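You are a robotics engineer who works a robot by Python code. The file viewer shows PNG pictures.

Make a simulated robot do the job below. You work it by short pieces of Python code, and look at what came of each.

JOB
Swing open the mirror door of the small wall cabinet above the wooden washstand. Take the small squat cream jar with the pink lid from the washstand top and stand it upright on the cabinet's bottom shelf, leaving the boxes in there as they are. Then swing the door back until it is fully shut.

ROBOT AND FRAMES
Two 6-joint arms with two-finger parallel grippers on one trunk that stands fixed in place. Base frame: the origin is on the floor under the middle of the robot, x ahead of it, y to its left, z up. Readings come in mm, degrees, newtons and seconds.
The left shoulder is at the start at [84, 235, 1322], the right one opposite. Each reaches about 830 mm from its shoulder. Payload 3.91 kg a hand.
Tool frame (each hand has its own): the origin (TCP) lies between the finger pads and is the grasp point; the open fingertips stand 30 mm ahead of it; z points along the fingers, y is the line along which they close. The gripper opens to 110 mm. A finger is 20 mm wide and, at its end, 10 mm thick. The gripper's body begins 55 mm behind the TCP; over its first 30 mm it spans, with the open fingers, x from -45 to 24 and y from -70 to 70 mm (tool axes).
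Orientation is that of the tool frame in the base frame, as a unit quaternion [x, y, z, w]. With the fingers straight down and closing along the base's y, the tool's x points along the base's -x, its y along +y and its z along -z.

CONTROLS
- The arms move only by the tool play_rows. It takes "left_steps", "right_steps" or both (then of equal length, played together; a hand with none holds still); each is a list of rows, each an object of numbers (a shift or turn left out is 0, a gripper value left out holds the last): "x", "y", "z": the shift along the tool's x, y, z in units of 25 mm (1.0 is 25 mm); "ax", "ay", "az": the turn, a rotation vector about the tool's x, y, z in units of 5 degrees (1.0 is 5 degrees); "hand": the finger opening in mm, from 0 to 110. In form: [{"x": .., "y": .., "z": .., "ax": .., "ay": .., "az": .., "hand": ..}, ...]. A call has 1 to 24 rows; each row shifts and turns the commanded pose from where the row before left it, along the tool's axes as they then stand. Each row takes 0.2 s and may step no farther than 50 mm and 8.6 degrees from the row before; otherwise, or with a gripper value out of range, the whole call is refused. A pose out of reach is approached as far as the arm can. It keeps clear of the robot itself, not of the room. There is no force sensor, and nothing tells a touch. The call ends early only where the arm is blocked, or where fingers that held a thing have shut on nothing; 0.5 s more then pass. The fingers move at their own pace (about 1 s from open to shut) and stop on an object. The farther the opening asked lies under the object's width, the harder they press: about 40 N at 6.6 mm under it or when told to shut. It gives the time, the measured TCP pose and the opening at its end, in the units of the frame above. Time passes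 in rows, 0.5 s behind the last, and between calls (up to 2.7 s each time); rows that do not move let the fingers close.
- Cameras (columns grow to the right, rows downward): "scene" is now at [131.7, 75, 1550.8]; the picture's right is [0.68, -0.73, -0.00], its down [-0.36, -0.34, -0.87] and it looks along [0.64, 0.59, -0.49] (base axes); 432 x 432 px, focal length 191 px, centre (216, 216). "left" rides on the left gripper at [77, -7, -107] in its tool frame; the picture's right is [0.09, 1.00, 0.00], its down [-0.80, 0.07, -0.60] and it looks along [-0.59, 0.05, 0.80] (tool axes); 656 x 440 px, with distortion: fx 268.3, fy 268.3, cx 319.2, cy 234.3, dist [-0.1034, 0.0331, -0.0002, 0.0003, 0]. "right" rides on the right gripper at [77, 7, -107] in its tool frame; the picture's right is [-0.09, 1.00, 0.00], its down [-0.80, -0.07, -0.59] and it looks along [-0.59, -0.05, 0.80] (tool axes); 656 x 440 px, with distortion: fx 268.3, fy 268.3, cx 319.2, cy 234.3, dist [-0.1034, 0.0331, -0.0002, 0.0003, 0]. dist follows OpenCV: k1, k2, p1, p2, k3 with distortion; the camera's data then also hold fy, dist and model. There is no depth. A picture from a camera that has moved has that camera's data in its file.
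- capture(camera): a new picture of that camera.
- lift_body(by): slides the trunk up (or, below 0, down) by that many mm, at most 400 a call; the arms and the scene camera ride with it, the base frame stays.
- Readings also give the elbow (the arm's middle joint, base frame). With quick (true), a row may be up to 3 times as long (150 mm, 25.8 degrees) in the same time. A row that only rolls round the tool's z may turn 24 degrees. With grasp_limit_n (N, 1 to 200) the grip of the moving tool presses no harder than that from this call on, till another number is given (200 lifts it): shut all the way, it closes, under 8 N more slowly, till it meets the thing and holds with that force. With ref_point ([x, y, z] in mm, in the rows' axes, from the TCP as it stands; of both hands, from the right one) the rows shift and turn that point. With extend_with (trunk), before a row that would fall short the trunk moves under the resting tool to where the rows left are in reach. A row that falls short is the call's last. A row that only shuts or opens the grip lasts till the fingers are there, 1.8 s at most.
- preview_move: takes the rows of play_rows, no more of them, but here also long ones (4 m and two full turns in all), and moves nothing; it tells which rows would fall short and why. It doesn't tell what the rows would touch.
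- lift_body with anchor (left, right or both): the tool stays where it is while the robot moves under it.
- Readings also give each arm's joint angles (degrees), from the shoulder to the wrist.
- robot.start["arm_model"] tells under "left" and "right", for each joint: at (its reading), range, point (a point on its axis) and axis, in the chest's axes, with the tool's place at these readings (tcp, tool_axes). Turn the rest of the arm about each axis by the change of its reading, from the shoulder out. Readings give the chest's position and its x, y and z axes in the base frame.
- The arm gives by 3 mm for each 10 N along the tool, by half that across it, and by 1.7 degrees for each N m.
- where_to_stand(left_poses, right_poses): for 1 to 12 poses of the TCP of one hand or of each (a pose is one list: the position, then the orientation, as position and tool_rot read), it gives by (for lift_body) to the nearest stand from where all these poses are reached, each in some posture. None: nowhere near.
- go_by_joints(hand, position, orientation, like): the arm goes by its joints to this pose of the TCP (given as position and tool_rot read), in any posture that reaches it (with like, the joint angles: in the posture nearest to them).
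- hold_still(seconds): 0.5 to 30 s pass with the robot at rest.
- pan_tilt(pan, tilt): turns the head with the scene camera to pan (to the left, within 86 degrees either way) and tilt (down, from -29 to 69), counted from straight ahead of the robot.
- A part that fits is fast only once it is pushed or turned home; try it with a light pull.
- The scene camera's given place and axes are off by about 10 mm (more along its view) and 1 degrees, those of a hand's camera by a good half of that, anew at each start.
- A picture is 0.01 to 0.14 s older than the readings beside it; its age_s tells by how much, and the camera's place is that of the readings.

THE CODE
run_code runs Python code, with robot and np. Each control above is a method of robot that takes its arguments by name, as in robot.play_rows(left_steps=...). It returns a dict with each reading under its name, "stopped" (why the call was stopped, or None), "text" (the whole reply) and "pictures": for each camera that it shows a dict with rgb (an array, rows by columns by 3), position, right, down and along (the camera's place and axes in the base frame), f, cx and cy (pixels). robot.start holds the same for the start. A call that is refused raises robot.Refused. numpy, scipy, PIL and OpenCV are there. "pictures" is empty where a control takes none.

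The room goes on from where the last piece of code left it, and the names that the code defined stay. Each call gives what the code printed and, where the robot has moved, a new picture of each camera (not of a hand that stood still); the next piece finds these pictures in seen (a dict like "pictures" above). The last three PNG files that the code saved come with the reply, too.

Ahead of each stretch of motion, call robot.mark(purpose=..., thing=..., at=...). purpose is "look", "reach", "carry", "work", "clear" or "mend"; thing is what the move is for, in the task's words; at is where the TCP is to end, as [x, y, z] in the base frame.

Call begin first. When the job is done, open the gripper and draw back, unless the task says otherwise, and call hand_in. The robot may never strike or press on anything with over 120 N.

Request:
begin()

```text
The code runs in /workdir/runs/start0.
time: 0.0
left_position: [345.1, 464.7, 1429.1]
left_tool_rot: [0.0, 1.0, -0.001, -0.001]
left_width: 110.0
left_joint angles: [16.0, 132.2, 0.0, 97.7, 133.9, -100.1, 9.7]
left_elbow: [57.4, 491.0, 1557.0]
right_position: [595.3, 102.0, 1400.0]
right_tool_rot: [0.0, 1.0, -0.001, -0.001]
right_width: 109.9
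right_joint angles: [120.1, -9.1, 0.0, 5.7, 27.7, -115.2, 35.0]
right_elbow: [360.1, -49.3, 1485.0]
trunk travel left (down, up): [-816.0, 124.0]
chest position: [4.1, 3.4, 1320.7]
chest axes: [[1.0, 0.0, -0.0036], [0.0, 1.0, -0.0027], [0.0036, 0.0027, 1.0]]
head pan, tilt: [42.9, 29.3]
at 0 s; pictures: scene, right, left
```

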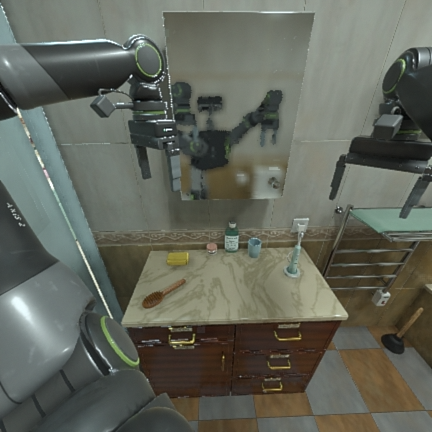

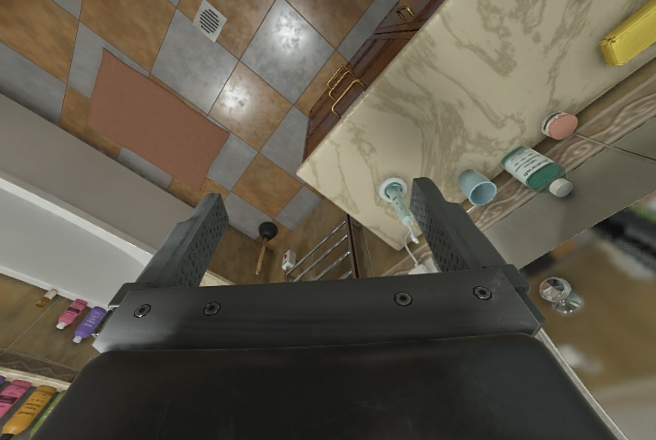

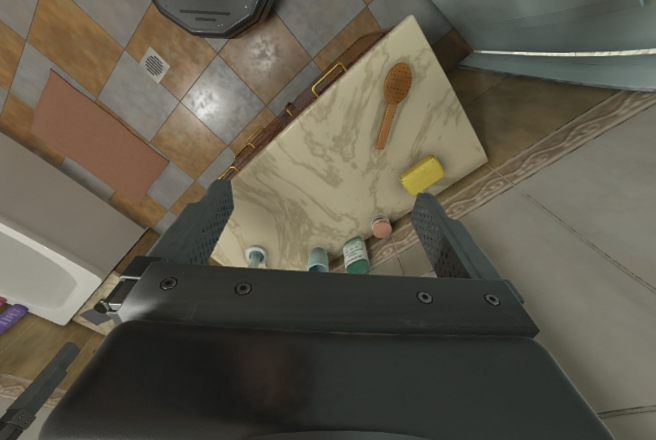

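```python
import cv2, json
from PIL import Image
S=robot.start
print(S.keys())
print(json.dumps(S['arm_model'],default=lambda o:np.asarray(o).tolist()))
for k,p in S['pictures'].items():
    print(k,{a:(b if a!='rgb' else b.shape) for a,b in p.items()})
def up(p,name,box=None,s=3):
    im=p['rgb'] if isinstance(p,dict) else p
    if box: im=im[box[1]:box[3],box[0]:box[2]]
    Image.fromarray(cv2.resize(im,None,fx=s,fy=s,interpolation=cv2.INTER_CUBIC)).save(name)
P0=S['pictures']
up(P0['scene'],'a.png');up(P0['right'],'b.png',s=2);up(P0['left'],'c.png',s=2)
```

```text
dict_keys(['stopped', 'text', 'time', 'left_position', 'left_tool_rot', 'left_width', 'left_joint angles', 'left_elbow', 'right_position', 'right_tool_rot', 'right_width', 'right_joint angles', 'right_elbow', 'trunk travel left (down, up)', 'chest position', 'chest axes', 'head pan, tilt', 'pictures', 'arm_model'])
{"left": {"at": [15.97, 132.23, 0.0, 97.66, 133.92, -100.07, 9.72], "range": [[-66.0, 170.0], [-23.0, 147.0], [0.0, 0.0], [2.0, 144.0], [-164.0, 164.0], [-115.0, 115.0], [-172.0, 172.0]], "point": [[75.2, 161.4, 0.9], [80.0, 231.2, 1.8], [66.2, 309.2, 70.7], [53.3, 489.9, 236.8], [143.2, 488.9, 267.3], [334.4, 456.0, 302.8], [334.7, 456.2, 247.8]], "axis": [[0.0009, -0.9682, -0.2501], [0.9604, -0.0688, 0.2699], [0.0, 0.0, 0.0], [0.2457, 0.6656, -0.7047], [-0.9693, 0.1672, -0.18], [-0.169, -0.9856, -0.0055], [-0.0061, -0.0045, 1.0]], "slides": [false, false, false, false, false, false, false], "tcp": [335.5, 456.8, 112.8], "tool_axes": [[-1.0, 0.0002, -0.0061], [0.0002, 1.0, 0.0045], [0.0061, 0.0045, -1.0]]}, "right": {"at": [120.06, -9.11, 0.0, 5.71, 27.71, -115.24, 34.98], "range": [[-66.0, 170.0], [-23.0, 147.0], [0.0, 0.0], [2.0, 144.0], [-164.0, 164.0], [-115.0, 115.0], [-172.0, 172.0]], "point":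 [[75.2, -168.6, 0.0], [90.1, -232.3, 25.1], [173.4, -180.0, 61.9], [357.5, -53.7, 164.7], [437.7, -9.0, 188.9], [583.4, 92.9, 274.3], [583.7, 93.1, 219.3]], "axis": [[-0.0009, -0.9696, 0.2447], [0.504, -0.2118, -0.8373], [0.0, 0.0, 0.0], [0.3427, -0.8409, 0.419], [0.7387, 0.5167, 0.4328], [0.5733, -0.8194, -0.0003], [0.0056, 0.0043, -1.0]], "slides": [false, false, false, false, false, false, false], "tcp": [584.4, 93.7, 84.3], "tool_axes": [[-1.0, 0.0001, -0.0056], [0.0001, 1.0, 0.0043], [0.0056, 0.0043, -1.0]]}}
scene {'position': array([ 131.7,   75. , 1550.8]), 'right': array([ 6.808e-01, -7.325e-01, -4.000e-04]), 'down': array([-0.362 , -0.3359, -0.8696]), 'along': array([ 0.6368,  0.5921, -0.4938]), 'f': 190.9, 'cx': 216.0, 'cy': 216.0, 'age_s': 0.022, 'rgb': (432, 432, 3)}
right {'position': array([ 518. ,  109. , 1506.2]), 'right': array([ 0.0883,  0.9961, -0.001 ]), 'down': array([ 0.8019, -0.0705,  0.5932]), 'along': array([ 0.5908, -0.0532, -0.8051]), 'f': 268.3, 'cx': 319.2, 'cy': 234.3, 'fy': 268.3, 'dist': array([-0.1034,  0.0331, -0.0002,  0.0003,  0.    ]), 'model': 'radial', 'age_s': 0.047, 'rgb': (440, 656, 3)}
left {'position': array([ 267.6,  458.5, 1535.7]), 'right': array([-0.0875,  0.9961, -0.0011]), 'down': array([0.802 , 0.071 , 0.5931]), 'along': array([ 0.5909,  0.051 , -0.8051]), 'f': 268.3, 'cx': 319.2, 'cy': 234.3, 'fy': 268.3, 'dist': array([-0.1034,  0.0331, -0.0002,  0.0003,  0.    ]), 'model': 'radial', 'age_s': 0.038, 'rgb': (440, 656, 3)}
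at 0 s; pictures: a.png, b.png, c.png
```

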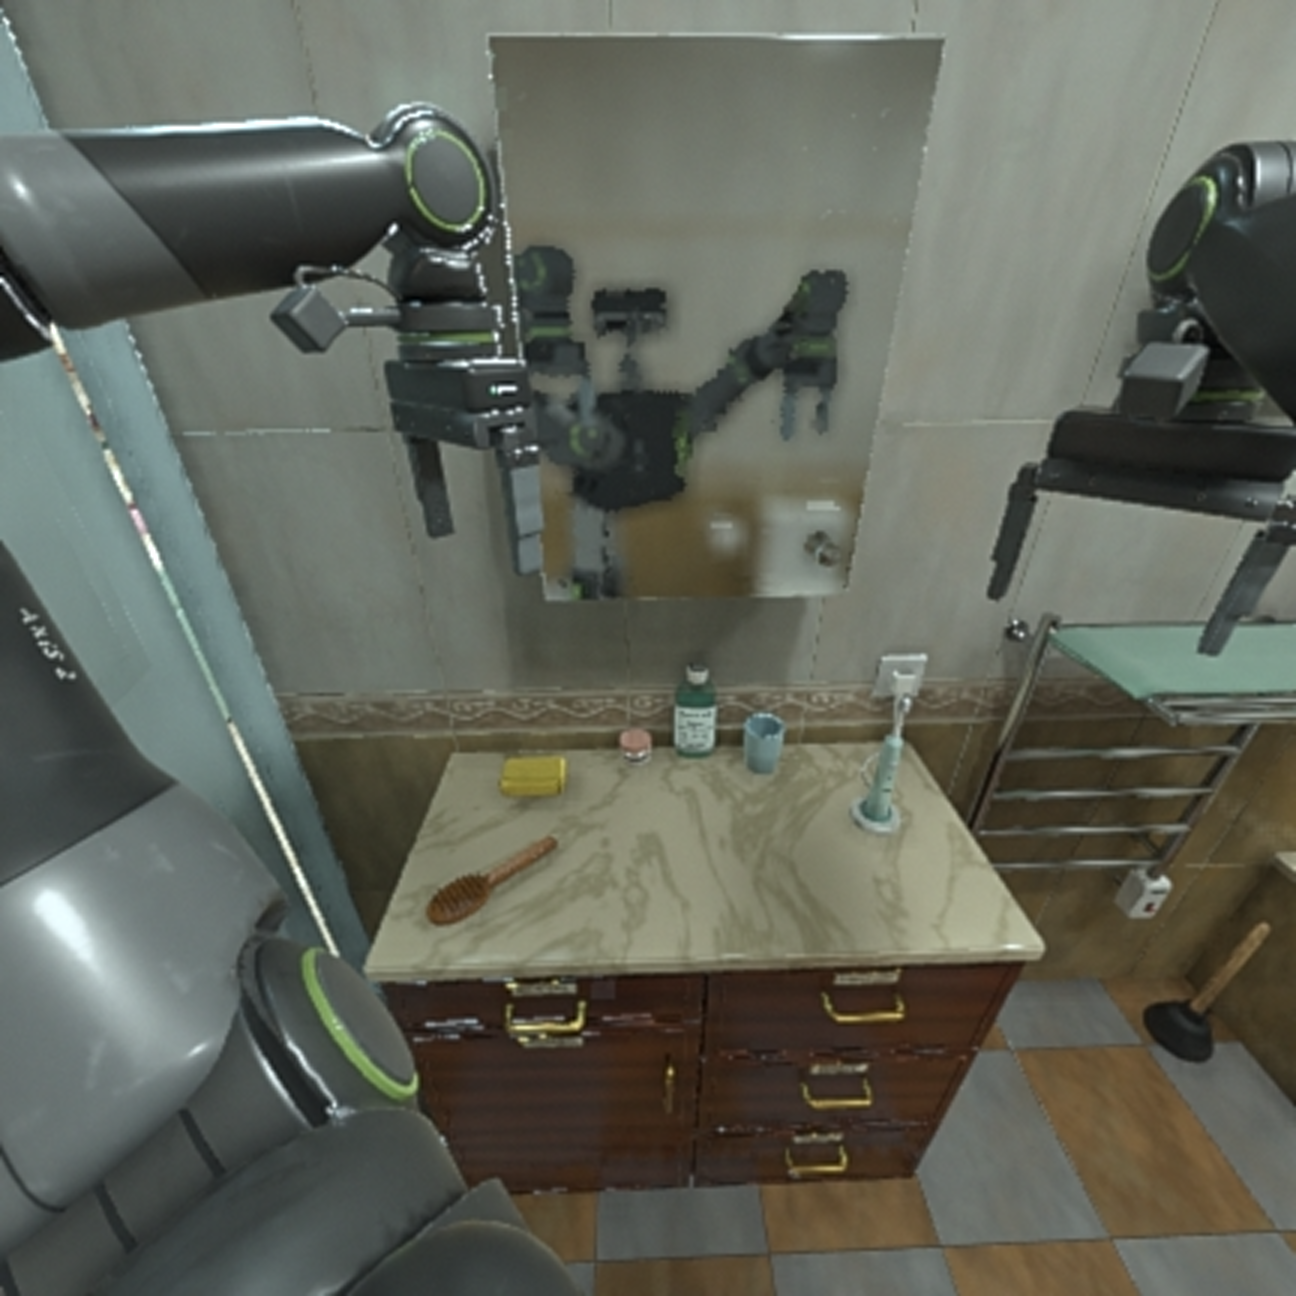

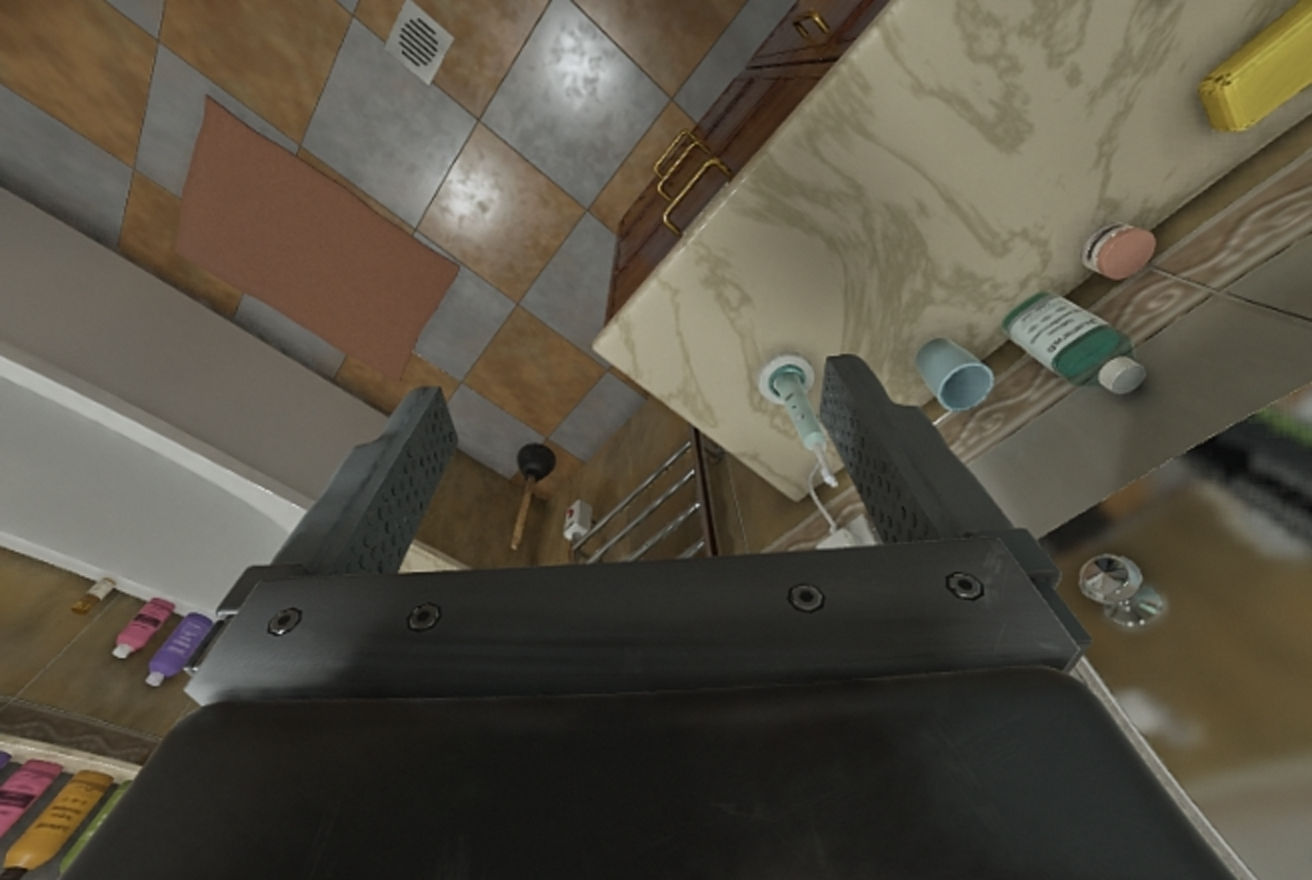

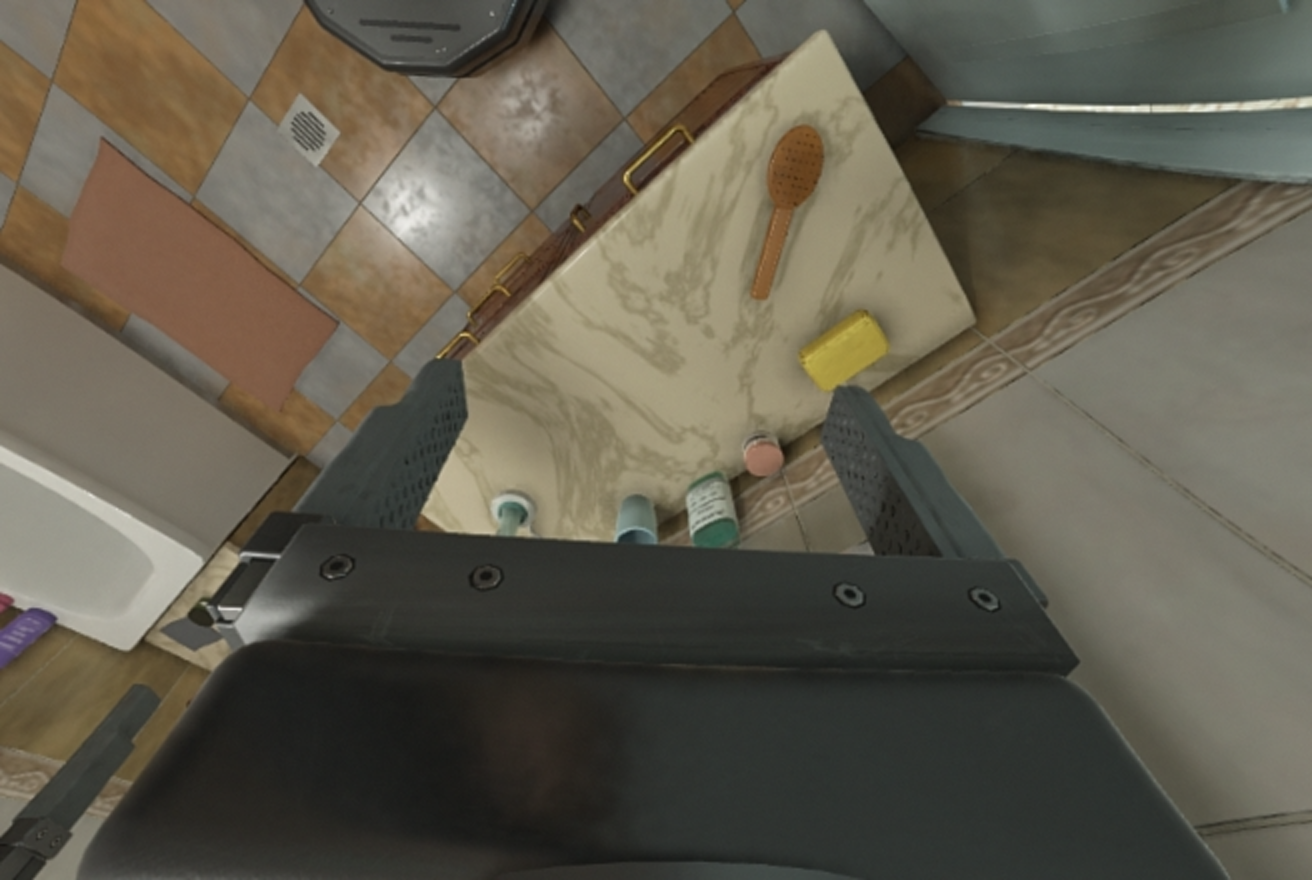

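```python
from scipy.spatial.transform import Rotation as R, Slerp
from scipy.optimize import least_squares
np.set_printoptions(precision=2,suppress=True,linewidth=150)
def Kof(p): return np.array([[p['f'],0,p['cx']],[0,p.get('fy',p['f']),p['cy']],[0,0,1.]])
def Rof(p): return np.array([p['right'],p['down'],p['along']])
def ray(p,uv):
    x=cv2.undistortPointsIter(np.array([[uv]],float),Kof(p),np.array(p.get('dist',np.zeros(5)),float),None,None,(3,100,1e-9))[0,0]
    d=Rof(p).T@np.array([x[0],x[1],1]); return np.array(p['position'],float),d/np.linalg.norm(d)
def proj(p,X):
    X=np.atleast_2d(X).astype(float)
    Xc=(X-p['position'])@Rof(p).T
    return cv2.projectPoints(Xc,np.zeros(3),np.zeros(3),Kof(p),np.array(p.get('dist',np.zeros(5)),float))[0][:,0]
def tri(obs):
    A=np.zeros((3,3));b=np.zeros(3)
    for p,uv in obs:
        o,d=ray(p,uv);M=np.eye(3)-np.outer(d,d);A+=M;b+=M@o
    X=np.linalg.solve(A,b)
    return X,[np.round(proj(p,X)[0]-uv,1).tolist() for p,uv in obs]
def onplane(p,uv,n,c):
    o,d=ray(p,uv);n=np.array(n,float);return o+d*(c-n@o)/(n@d)
s,r,l=P0['scene'],P0['right'],P0['left']
a=lambda u,v,k:np.array([u,v])/k
print('jar lid',tri([(s,a(635,738,3)),(r,a(1126,252,2)),(l,a(764,459,2))]))
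print('knob',tri([(s,a(826,552,3)),(r,a(1108,578,2))]))
print('FL',tri([(s,a(364,970,3)),(l,a(823,31,2))]))
print('BL',tri([(s,a(453,754,3)),(l,a(975,320,2))]))
print('FR',tri([(s,a(1044,947,3)),(r,a(594,346,2))]))
print('BR',tri([(s,a(904,743,3)),(r,a(797,502,2))]))
print('bottle cap',tri([(s,a(697,669,3)),(r,a(1127,378,2))]))
print('cup top',tri([(s,a(765,723,3)),(r,a(966,386,2))]))
print('brush tip',tri([(s,a(554,842,3)),(l,a(760,297,2))]))
up(s,'a.png',(150,150,330,270),7);up(r,'b.png',(470,80,656,360),4)
```

```text
jar lid (array([720.83, 677.35, 876.44]), [[-2.8, 0.6], [-0.2, 3.7], [-3.8, 0.8]])
knob (array([ 774.65,  371.57, 1303.17]), [[0.2, 0.4], [1.6, 0.8]])
FL (array([197.2 , 648.1 , 820.32]), [[-1.8, 0.5], [-1.9, 3.1]])
BL (array([502.56, 961.15, 810.38]), [[-2.2, 0.6], [-3.1, 3.5]])
FR (array([788.28,  19.36, 871.27]), [[-2.7, -1.2], [-3.4, 0.7]])
BR (array([1064.49,  300.63,  876.26]), [[-0.7, -0.5], [-1.5, -0.1]])
bottle cap (array([ 781.21,  569.41, 1051.98]), [[-0.3, -0.5], [-1.6, -0.4]])
cup top (array([823.52, 454.97, 974.64]), [[-0.2, -0.3], [-0.9, -0.2]])
brush tip (array([504.03, 644.3 , 803.61]), [[-1.7, 0.9], [-1.6, 2.9]])
at 0 s; pictures: a.png, b.png
```

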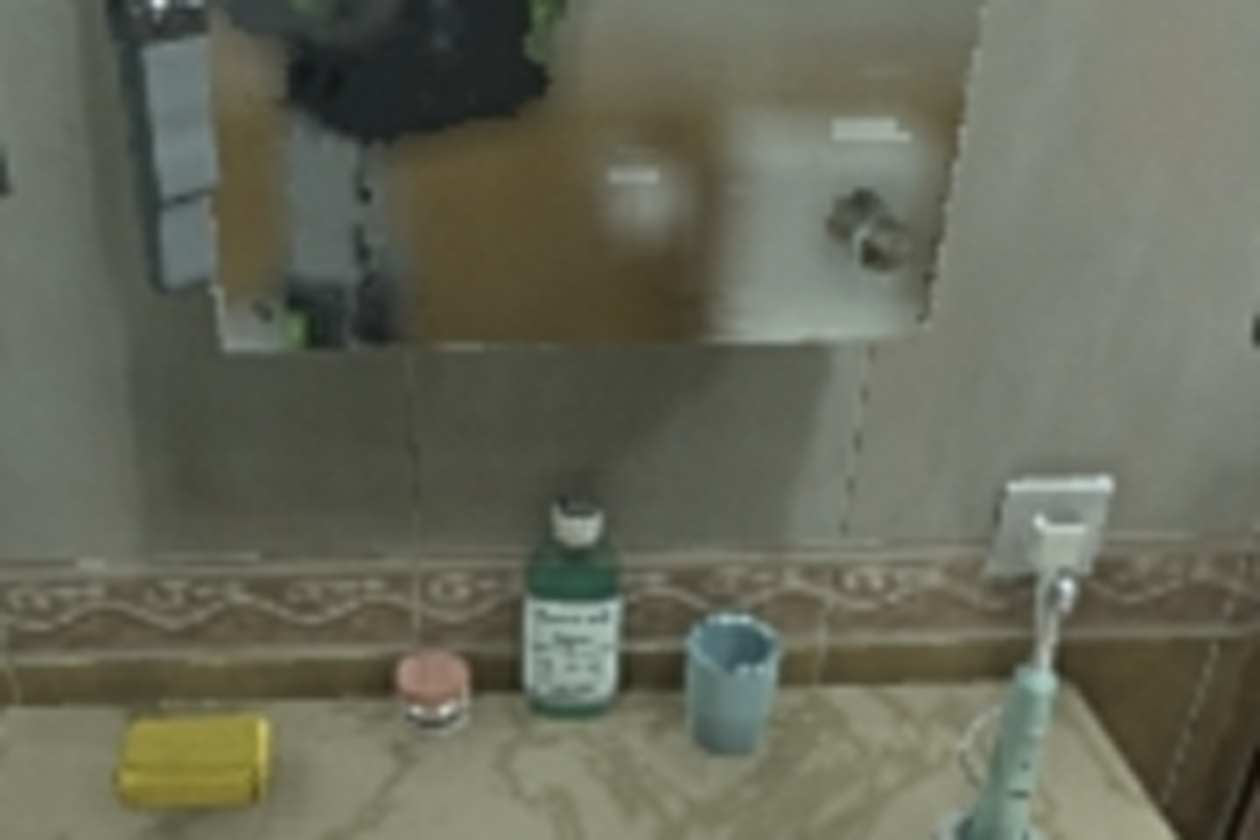

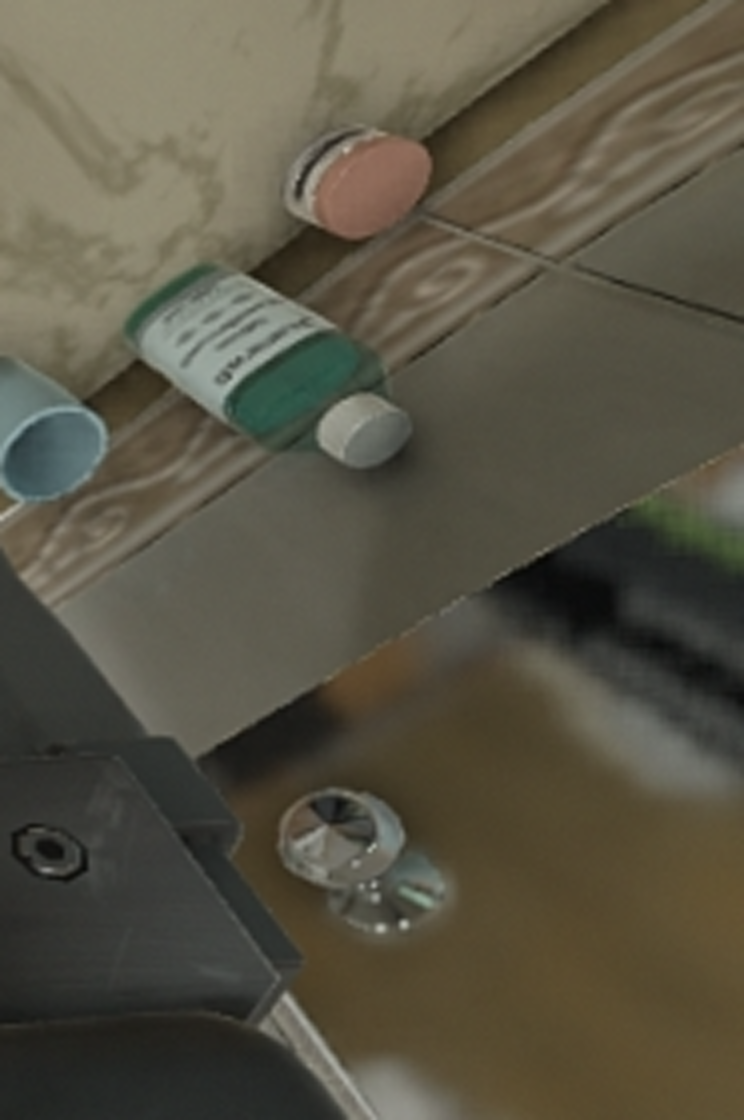

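```python
def avgcap(cam,n=4):
    ps=[robot.capture(camera=cam)['pictures'][cam] for _ in range(n)]
    p=dict(ps[-1]); p['rgb']=np.mean([q['rgb'].astype(float) for q in ps],0).round().astype(np.uint8); p['cam']=cam; return p
s0,r0,l0=avgcap('scene'),avgcap('right'),avgcap('left')
print(s0['position'],r0['position'],l0['position'])
def grid(p,name,box,k=8,step=10,gam=1.0,pts=None):
    im=p['rgb'][box[1]:box[3],box[0]:box[2]]
    im=(255*(im/255.)**gam).astype(np.uint8)
    im=cv2.resize(im,None,fx=k,fy=k,interpolation=cv2.INTER_CUBIC).copy()
    for x in range((box[0]//step+1)*step,box[2],step):
        X=int((x-box[0])*k);cv2.line(im,(X,0),(X,8),(255,255,0),1);cv2.putText(im,str(x),(X-12,20),0,.38,(255,255,0),1)
    for y in range((box[1]//step+1)*step,box[3],step):
        Y=int((y-box[1])*k);cv2.line(im,(0,Y),(8,Y),(255,255,0),1);cv2.putText(im,str(y),(10,Y+4),0,.38,(255,255,0),1)
    if pts is not None:
        for q in pts:
            c=(int(round((q[0]-box[0])*k)),int(round((q[1]-box[1])*k)))
            if abs(c[0])<1e5 and abs(c[1])<1e5: cv2.circle(im,c,2,(255,0,0),-1)
    Image.fromarray(im).save(name)
def tips(st,h):
    p=np.array(st[h+'_position']);Rm=R.from_quat(st[h+'_tool_rot']).as_matrix();w=st[h+'_width']/2
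    return np.array([p+Rm@np.array([x,sg*(w+t),30]) for sg in(-1,1) for t in (0,10) for x in(-10,10)])
grid(s0,'a.png',(80,20,220,210),6,gam=.7,pts=proj(s0,tips(S,'left')))
grid(s0,'b.png',(300,40,432,230),6,gam=.7,pts=proj(s0,tips(S,'right')))
grid(s0,'c.png',(110,230,432,432),4,gam=.8)
```

```text
[ 131.7   75.  1550.8] [ 518.   109.  1506.2] [ 267.6  458.5 1535.7]
at 0 s; pictures: a.png, b.png, c.png
```

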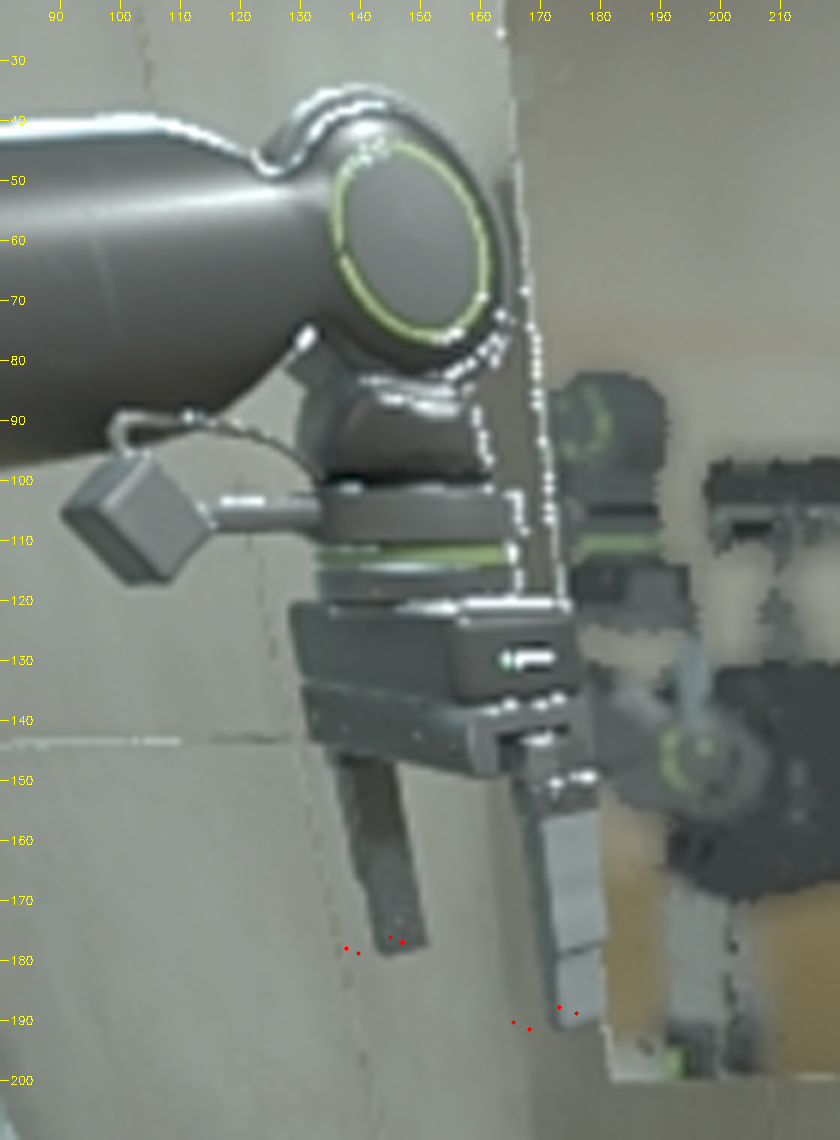

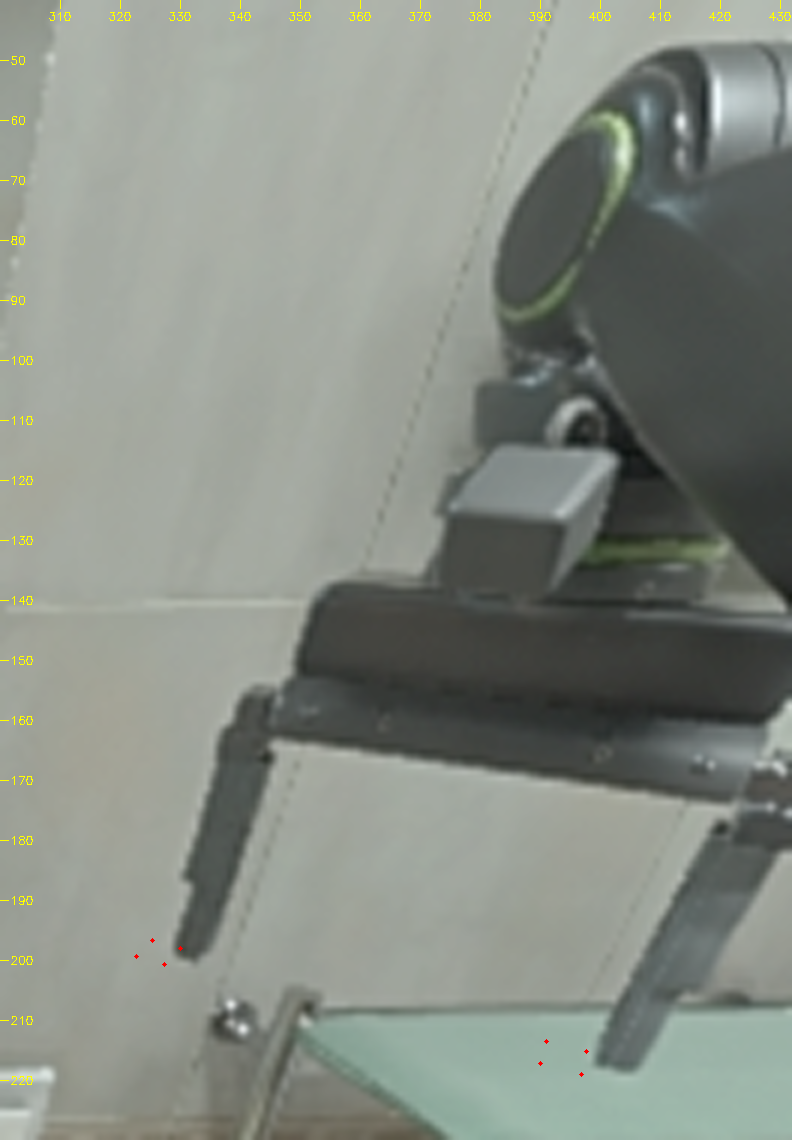

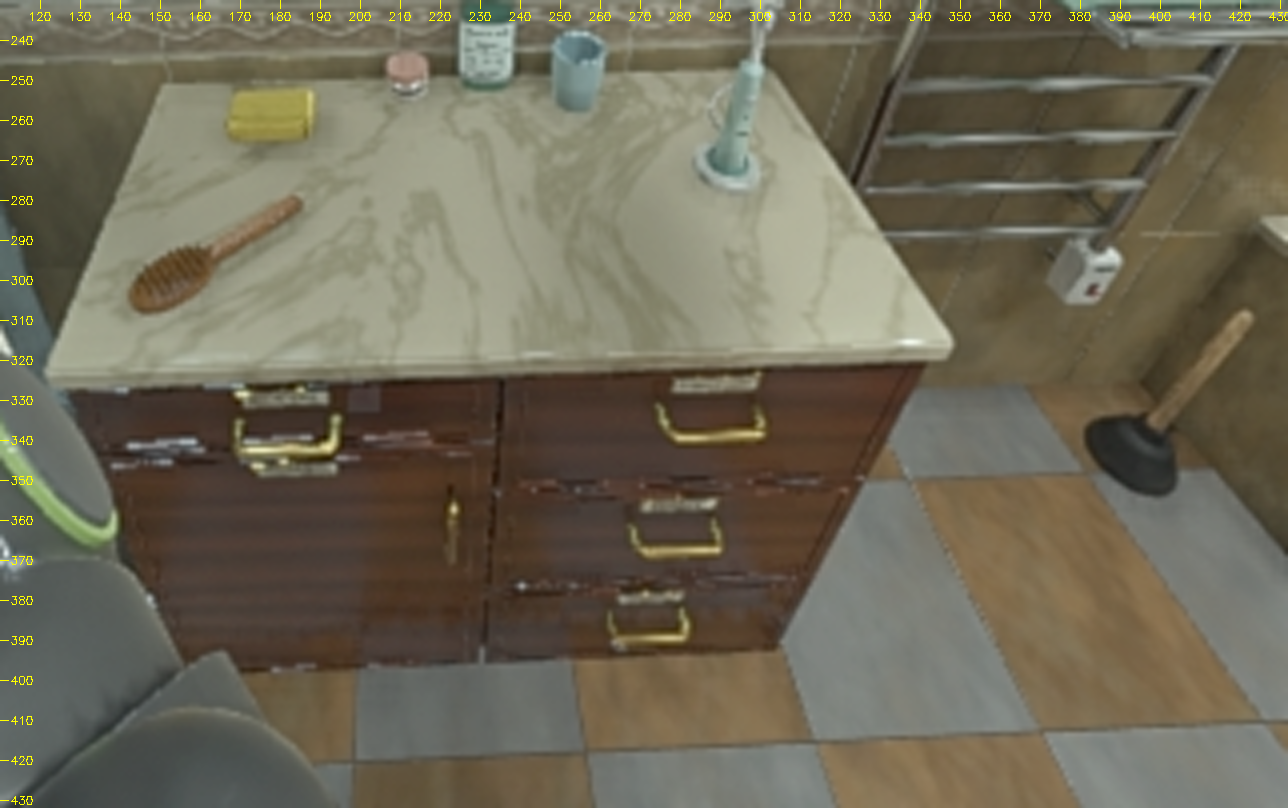

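```python
fs=[np.array(q)/4+[110,230] for q in [(354,762),(585,752),(817,742),(1043,731),(1268,721),(913,478),(1090,473)]]
fr=[np.array(q)/2 for q in [(479,120),(587,210),(671,99),(518,304),(415,230),(355,17),(300,148),(160,39),(136,169),(462,382)]]
fl=[np.array(q)/2 for q in [(361,202),(436,108),(532,211),(456,293),(625,118),(388,361),(299,284),(249,98),(193,197),(52,78),(734,12)]]
for nm,p,F in(('s',s0,fs),('r',r0,fr),('l',l0,fl)):
    g=cv2.cvtColor(p['rgb'],cv2.COLOR_RGB2GRAY)
    for q in F: print(nm,q,onplane(p,q,[0,0,1],0))
grid(r0,'a.png',(60,0,420,260),3.5,20,gam=.7,pts=fr+list(proj(r0,tips(S,'right'))))
grid(l0,'b.png',(150,0,520,270),3.5,20,gam=.7,pts=fl+list(proj(l0,tips(S,'left'))))
grid(s0,'c.png',(150,0,330,210),6)
```

```text
s [198.5 420.5] [334.73 400.78   0.  ]
s [256.25 418.  ] [567.42 165.18   0.  ]
s [314.25 415.5 ] [804.83 -75.27   0.  ]
s [370.75 412.75] [1041.39 -313.02   -0.  ]
s [427.   410.25] [1279.73 -553.96   -0.  ]
s [338.25 349.5 ] [1284.93  -82.43   -0.  ]
s [382.5  348.25] [1517.34 -320.24    0.  ]
r [239.5  60. ] [ 538.36 -284.54    0.  ]
r [293.5 105. ] [773.51 -50.46   0.  ]
r [335.5  49.5] [540.33 183.3    0.  ]
r [259. 152.] [1006.72 -283.91    0.  ]
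r [207.5 115. ] [ 773.35 -521.04    0.  ]
r [177.5   8.5] [ 305.96 -516.58   -0.  ]
r [150.  74.] [ 542.34 -756.72    0.  ]
r [80.  19.5] [ 298.22 -983.95    0.  ]
r [68.  84.5] [  536.49 -1217.22     0.  ]
r [231. 191.] [1236.45 -515.2     0.  ]
l [180.5 101. ] [ 570.77 -268.28    0.  ]
l [218.  54.] [338.01 -38.58   0.  ]
l [266.  105.5] [565.98 196.76   0.  ]
l [228.  146.5] [807.83 -30.08   0.  ]
l [312.5  59. ] [327.4  428.75   0.  ]
l [194.  180.5] [1042.85 -272.14    0.  ]
l [149.5 142. ] [ 809.03 -501.85    0.  ]
l [124.5  49. ] [ 341.97 -507.6     0.  ]
l [96.5 98.5] [ 582.24 -740.88    0.  ]
l [26. 39.] [ 344.87 -970.22    0.  ]
l [367.   6.] [ 90.85 659.31   0.  ]
at 0 s; pictures: a.png, b.png, c.png
```

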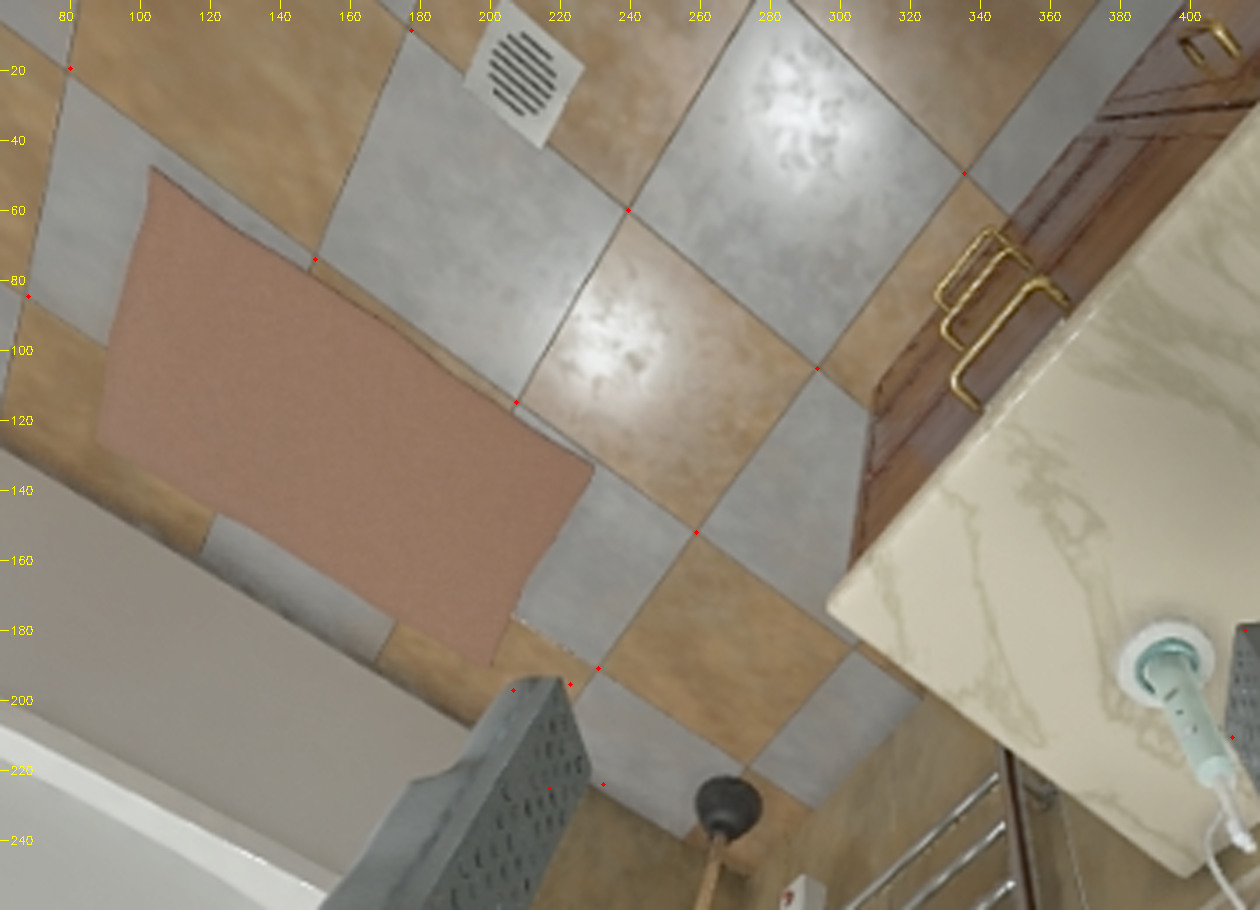

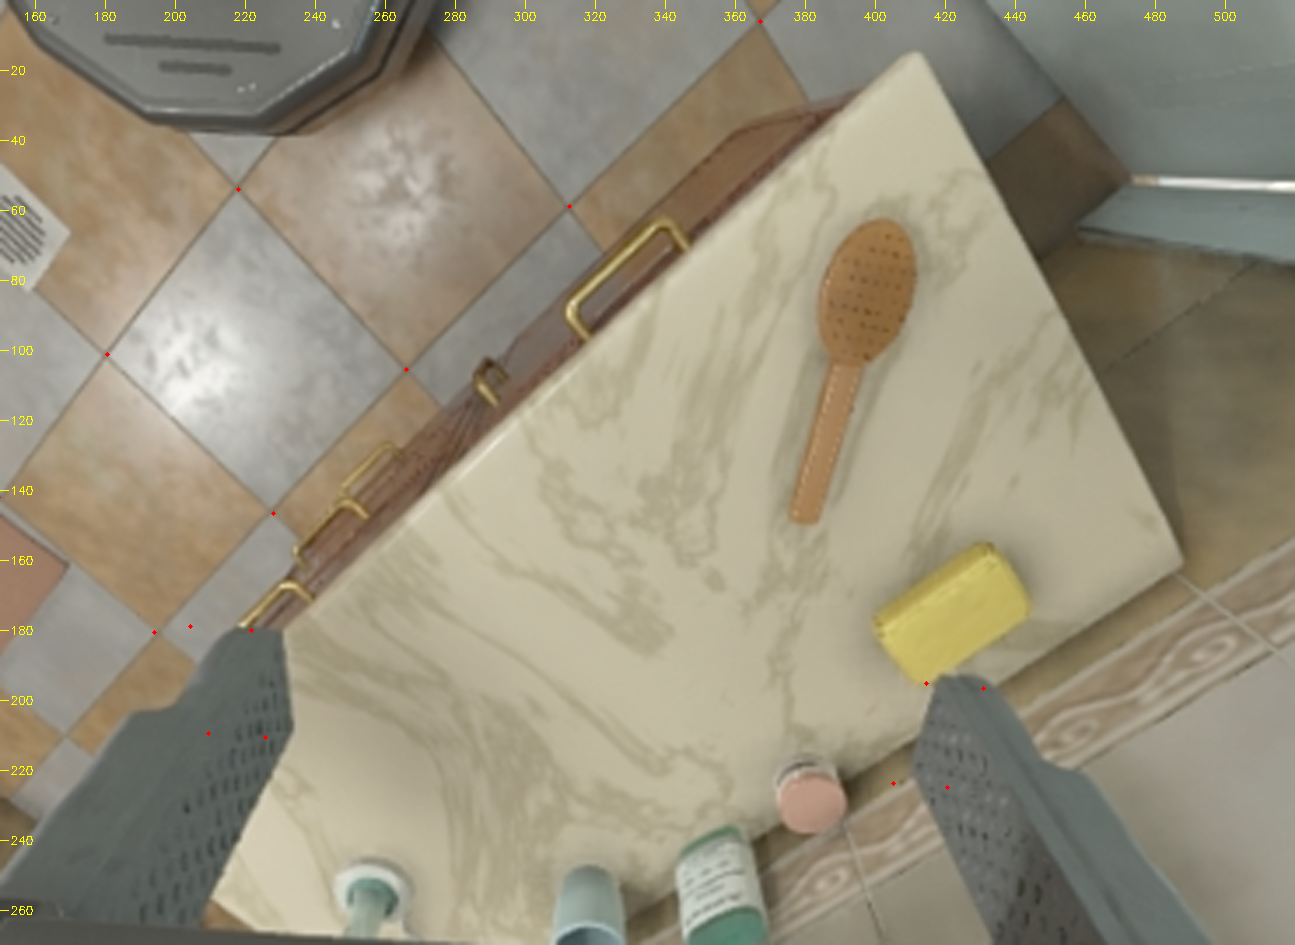

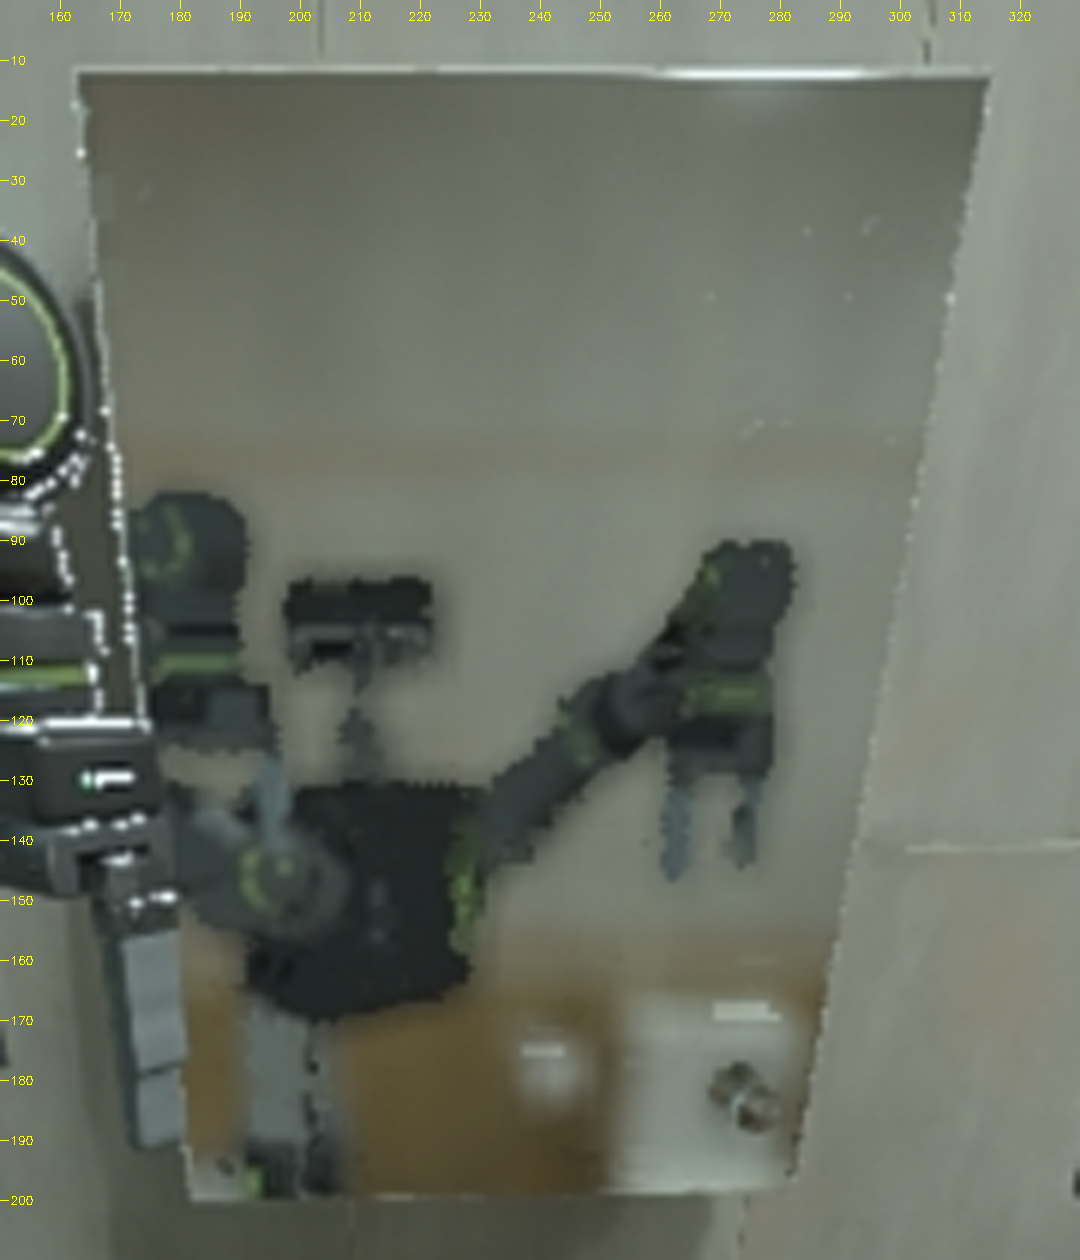

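```python
CAM={c:np.zeros(6) for c in('scene','left','right')}
def corr(p,e=None):
    e=CAM[p['cam']] if e is None else e
    Rm=Rof(p);U,_,V=np.linalg.svd(Rm);Rm=U@V
    R2=R.from_rotvec(np.radians(e[3:])).as_matrix()@Rm
    q=dict(p);q['position']=p['position']+Rm.T@e[:3];q['right'],q['down'],q['along']=R2;return q
def Wf(th):
    t=np.radians(th);return np.array([[np.sin(t),np.cos(t),0],[-np.cos(t),np.sin(t),0],[0,0,1.]])  # columns u(right), d(depth), z
par=dict(th=45.,t0u=258.,t0d=520.,tu=333.,td=333.,cz=850.,cl=-300.,cr=540.,cf=580.,cb=990.,
  ju=30.,jd=960.,jz=890.,ku=285.,kd=810.,kz=1300.,dd=835.,dl=-110.,dr=330.,db=1230.,dt=1850.,
  bu=150.,bd=960.,bz=1040.,pu=260.,pd=900.,pz=960.,hu=-100.,hd=800.,hz=860.,bx=24.,bzz=-60.,by1=30.,by2=55.)
OBS=[]  # (pic, uv, fn(par)->base point, sigma)
def room(f): return lambda P:Wf(P['th'])@np.array(f(P),float)
def pt(a,b,c): return room(lambda P:(P[a],P[b],P[c]))
for p,F in((s0,fs),(r0,fr),(l0,fl)):
    for q in F:
        X=Wf(45).T@onplane(p,q,[0,0,1],0);i=round((X[0]-258)/333);j=round((X[1]-520)/333)
        OBS.append((p,q,room(lambda P,i=i,j=j:(P['t0u']+i*P['tu'],P['t0d']+j*P['td'],0)),.5))
def toolpt(st,h,f):
    p=np.array(st[h+'_position']);Rm=R.from_quat(st[h+'_tool_rot']).as_matrix()
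    return lambda P:p+Rm@np.array(f(P) if callable(f) else f,float)
OBS+=[(s0,(146.6,177.7),toolpt(S,'left',(0,60,30)),.7),(s0,(175.9,190.3),toolpt(S,'left',(0,-60,30)),.7),
(s0,(331.8,198.3),toolpt(S,'right',(0,60,30)),.8),(s0,(403.3,216.6),toolpt(S,'right',(0,-60,30)),.8),
(r0,(224.5,207.5),toolpt(S,'right',(0,-55,30)),1.5),(r0,(412,193.5),toolpt(S,'right',(0,55,30)),1.5),
(l0,(232.1,194.4),toolpt(S,'left',(0,-55,30)),1.5),(l0,(414.4,206.7),toolpt(S,'left',(0,55,30)),1.5)]
for p,h,B in((r0,'right',[(284,621),(423,616),(806,597),(964,585)]),(l0,'left',[(337,567),(486,577),(849,595),(984,599)])):
    for q,(sg,k) in zip(B,[(-1,'by2'),(-1,'by1'),(1,'by1'),(1,'by2')]):
        OBS.append((p,np.array(q)/2,toolpt(S,h,lambda P,sg=sg,k=k:(P['bx'],sg*P[k],P['bzz'])),1.5))
OBS+=[(s0,a(635,738,3),pt('ju','jd','jz'),.6),(r0,a(374,187,4)+[470,80],pt('ju','jd','jz'),.6),(l0,a(812,804,3.5)+[150,0],pt('ju','jd','jz'),.6),
(s0,a(757,1110,6)+[150,0],pt('ku','kd','kz'),.7),(r0,a(333,835,4)+[470,80],pt('ku','kd','kz'),1.),
(s0,a(46,373,4)+[110,230],pt('cl','cf','cz'),.8),(l0,a(917,49,3.5)+[150,0],pt('cl','cf','cz'),.8),
(s0,a(161,84,4)+[110,230],pt('cl','cb','cz'),.6),(l0,a(1185,563,3.5)+[150,0],pt('cl','cb','cz'),.6),
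(s0,a(954,342,4)+[110,230],pt('cr','cf','cz'),.8),(r0,a(825,606,3.5)+[60,0],pt('cr','cf','cz'),.8),
(s0,a(767,70,4)+[110,230],pt('cr','cb','cz'),.8),(r0,a(1186,880,3.5)+[60,0],pt('cr','cb','cz'),.6),
(s0,a(697,669,3),pt('bu','bd','bz'),1),(r0,a(376,437,4)+[470,80],pt('bu','bd','bz'),1),
(s0,a(765,723,3),pt('pu','pd','pz'),.7),(r0,a(966,386,2),pt('pu','pd','pz'),.7),
(s0,a(554,842,3),pt('hu','hd','hz'),1),(l0,a(760,297,2),pt('hu','hd','hz'),1),
(s0,a(73,72,6)+[150,0],pt('dl','dd','dt'),.6),(s0,a(991,77,6)+[150,0],pt('dr','dd','dt'),.6),
(s0,a(190,1202,6)+[150,0],pt('dl','dd','db'),.6),(s0,a(796,1191,6)+[150,0],pt('dr','dd','db'),.8)]
# mirror reflections
def refl(f):
    def g(P):
        X=f(P);n=Wf(P['th'])[:,1];return X+2*(P['dd']-n@X)*n
    return g
OBS+=[(s0,a(673,880,6)+[150,0],refl(toolpt(S,'right',(0,60,30))),1.),(s0,a(744,868,6)+[150,0],refl(toolpt(S,'right',(0,-60,30))),1.)]
# door edge points in the right camera
par.update(e1=300.,e2=100.,e3=1350.,e4=1400.)
OBS+=[(r0,a(200,757,4)+[470,80],pt('e1','dd','db'),.7),(r0,a(740,452,4)+[470,80],pt('e2','dd','db'),.7),
(r0,a(1086,658,2),pt('dr','dd','e3'),1),(r0,a(1258,879,2),pt('dr','dd','e4'),1)]
PRI=[]
def BA(show=True):
    global W
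    keys=list(par)
    x0=np.r_[CAM['scene'],CAM['left'],CAM['right'],[par[k] for k in keys]]
    sg=np.r_[[7,7,12,.8,.8,.8],[4,4,6,.45,.45,.45],[4,4,6,.45,.45,.45]]
    def res(x):
        E=dict(scene=x[:6],left=x[6:12],right=x[12:18]);P=dict(zip(keys,x[18:]));c={}
        out=[]
        for p,uv,f,s_ in OBS:
            if id(p) not in c:c[id(p)]=corr(p,E[p['cam']])
            out+=list((proj(c[id(p)],f(P))[0]-uv)/s_)
        return np.r_[out,x[:18]/sg,[g(P) for g in PRI]]
    o=least_squares(res,x0,loss='soft_l1',f_scale=1.5,x_scale='jac')
    C=np.linalg.pinv(o.jac.T@o.jac);sd=np.sqrt(np.diag(C))
    CAM.update(scene=o.x[:6],left=o.x[6:12],right=o.x[12:18]);par.update(zip(keys,o.x[18:]));W=Wf(par['th'])
    print(CAM);print(', '.join(f'{k}={v:.1f}±{e:.1f}' for k,v,e in zip(keys,o.x[18:],sd[18:])))
    rr=o.fun[:2*len(OBS)].reshape(-1,2);print('rms',rr.std(),[(i,OBS[i][0]['cam'],rr[i].round(1).tolist()) for i in range(len(OBS)) if abs(rr[i]).max()>1.8])
BA()
print('shoulders',W.T@[84,235,1322],W.T@[94,-229,1346]);print('hands',W.T@S['left_position'],W.T@S['right_position'],'elbow',W.T@S['left_elbow'],'cam',W.T@s0['position'])
```

```text
{'scene': array([-6.27, -0.56,  3.09, -0.03,  0.62, -0.21]), 'left': array([-2.21,  2.55, -3.8 , -0.25,  0.58, -0.43]), 'right': array([ 1.64, -0.38, -0.04,  0.68, -0.08,  0.28])}
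th=45.0±0.2, t0u=264.7±3.2, t0d=524.1±3.5, tu=333.1±0.6, td=331.8±0.8, cz=841.7±5.2, cl=-320.5±2.7, cr=556.2±3.7, cf=588.7±2.2, cb=1010.6±4.9, ju=28.8±2.4, jd=988.0±3.5, jz=876.2±4.0, ku=285.0±2.2, kd=842.4±7.8, kz=1286.7±4.2, dd=864.7±4.8, dl=-87.6±3.1, dr=326.5±2.1, db=1222.1±3.3, dt=1772.4±2.3, bu=139.5±3.8, bd=996.4±12.9, bz=1024.7±10.7, pu=259.0±2.7, pd=946.2±11.0, pz=937.4±11.9, hu=-103.3±3.1, hd=789.5±6.7, hz=837.7±12.4, bx=21.9±3.3, bzz=-61.7±2.8, by1=25.3±1.5, by2=46.1±2.7, e1=302.1±2.2, e2=126.1±2.8, e3=1316.2±2.7, e4=1432.3±1.6
rms 0.6395010065076253 [(13, 'right', [0.7, -2.1]), (14, 'right', [-0.1, 2.7]), (20, 'left', [-2.0, -1.4])]
shoulders [-106.77  225.57 1322.  ] [ 228.39  -95.46 1346.  ]
hands [ -84.56  572.62 1429.1 ] [ 348.83  493.06 1400.  ] elbow [-306.59  387.78 1557.  ] cam [  40.1   146.16 1550.8 ]
at 0 s; pictures: none, as the robot has not moved
```

```python
AM={h:{k:np.array(v) for k,v in S['arm_model'][h].items()} for h in('left','right')}
CP=np.array(S['chest position']);CA=np.array(S['chest axes']).T
def rotm(ax,t):
    x,y,z=ax;K=np.array([[0,-z,y],[z,0,-x],[-y,x,0]]);return np.eye(3)+np.sin(t)*K+(1-np.cos(t))*K@K
def fk(q,dz=0,h='left'):
    m=AM[h];Rm=CA.copy();t=CP+[0,0,dz];pts=[]
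    for i in range(7):
        p=m['point'][i];pts.append(Rm@p+t)
        if i==2:continue
        Ri=rotm(m['axis'][i]/np.linalg.norm(m['axis'][i]),np.radians(q[i]-m['at'][i]))
        t=t+Rm@(p-Ri@p);Rm=Rm@Ri
    return Rm@m['tcp']+t,Rm@m['tool_axes'].T,np.array(pts)
print(fk(S['left_joint angles']))
IDX=[0,1,3,4,5,6]
def ik(p,Rm,dz,q0,h='left'):
    m=AM[h];lo,hi=m['range'][IDX].T
    def res(x):
        q=np.zeros(7);q[IDX]=x;P_,R_,_=fk(q,dz,h)
        return np.r_[P_-p,200*R.from_matrix(R_.T@Rm).as_rotvec()]
    o=least_squares(res,np.clip(np.array(q0,float)[IDX],lo+.01,hi-.01),bounds=(lo,hi),max_nfev=40,xtol=1e-5,ftol=1e-5)
    q=np.zeros(7);q[IDX]=o.x;return q,np.linalg.norm(o.fun)
sc,rc,lc=corr(s0),corr(r0),corr(l0)
print('wall joint top of border',[W.T@tri([(rc,a(545,263,4)+[470,80]),(lc,a(797,514,2))])[0]],W.T@tri([(sc,a(418,562,7)+[150,150]),(rc,a(545,263,4)+[470,80]),(lc,a(797,514,2))])[0])
for q in [(918,133),(945,103),(864,0)]: print('glass foot',W.T@onplane(lc,a(*q,2),[0,0,1],0))
print('wall foot',W.T@onplane(sc,a(1030,385,4)+[110,230],[0,0,1],0),W.T@onplane(rc,a(820,809,3.5)+[60,0],[0,0,1],0))
for q in ([0,0,0,2,0,0,0],[90,15,0,2,0,0,0],[60,40,0,70,0,0,0]): print(q,(fk(q)[2]@W).round(0)[[1,3,5]])
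grid(r0,'a.png',(520,260,600,330),12,5,gam=.7)
pts=fk(S['left_joint angles'])[2]
grid(s0,'b.png',(0,0,432,432),3,20,gam=.7,pts=proj(sc,np.r_[np.linspace(pts[1],pts[3],15),np.linspace(pts[3],pts[5],15),np.linspace(pts[5],S['left_position'],20)]))
```

```text
(array([ 339.86,  460.45, 1430.93]), array([[-1.,  0.,  0.],
       [ 0.,  1.,  0.],
       [-0.,  0., -1.]]), array([[  79.3 ,  164.8 , 1320.89],
       [  84.12,  234.6 , 1321.59],
       [  70.55,  312.83, 1390.28],
       [  58.22,  494.06, 1555.85],
       [ 148.23,  493.09, 1586.03],
       [ 339.53,  460.15, 1620.94],
       [ 339.61,  460.21, 1565.94]]))
wall joint top of border [array([  19.9 , 1026.17,  969.21])] [  19.61 1028.19  965.09]
glass foot [-620.63 1020.75    0.  ]
glass foot [-702.84 1002.28    0.  ]
glass foot [-641.13  693.86    0.  ]
wall foot [1272.45 1017.85    0.  ] [1251.08 1024.99    0.  ]
[0, 0, 0, 2, 0, 0, 0] [[-110.  222. 1321.]
 [ -96.  236.  971.]
 [-103.  229.  680.]]
[90, 15, 0, 2, 0, 0, 0] [[ -95.  231. 1338.]
 [ 153.  478. 1358.]
 [ 355.  688. 1349.]]
[60, 40, 0, 70, 0, 0, 0] [[ -98.  231. 1329.]
 [ -26.  560. 1231.]
 [ 129.  723. 1415.]]
at 0 s; pictures: a.png, b.png
```

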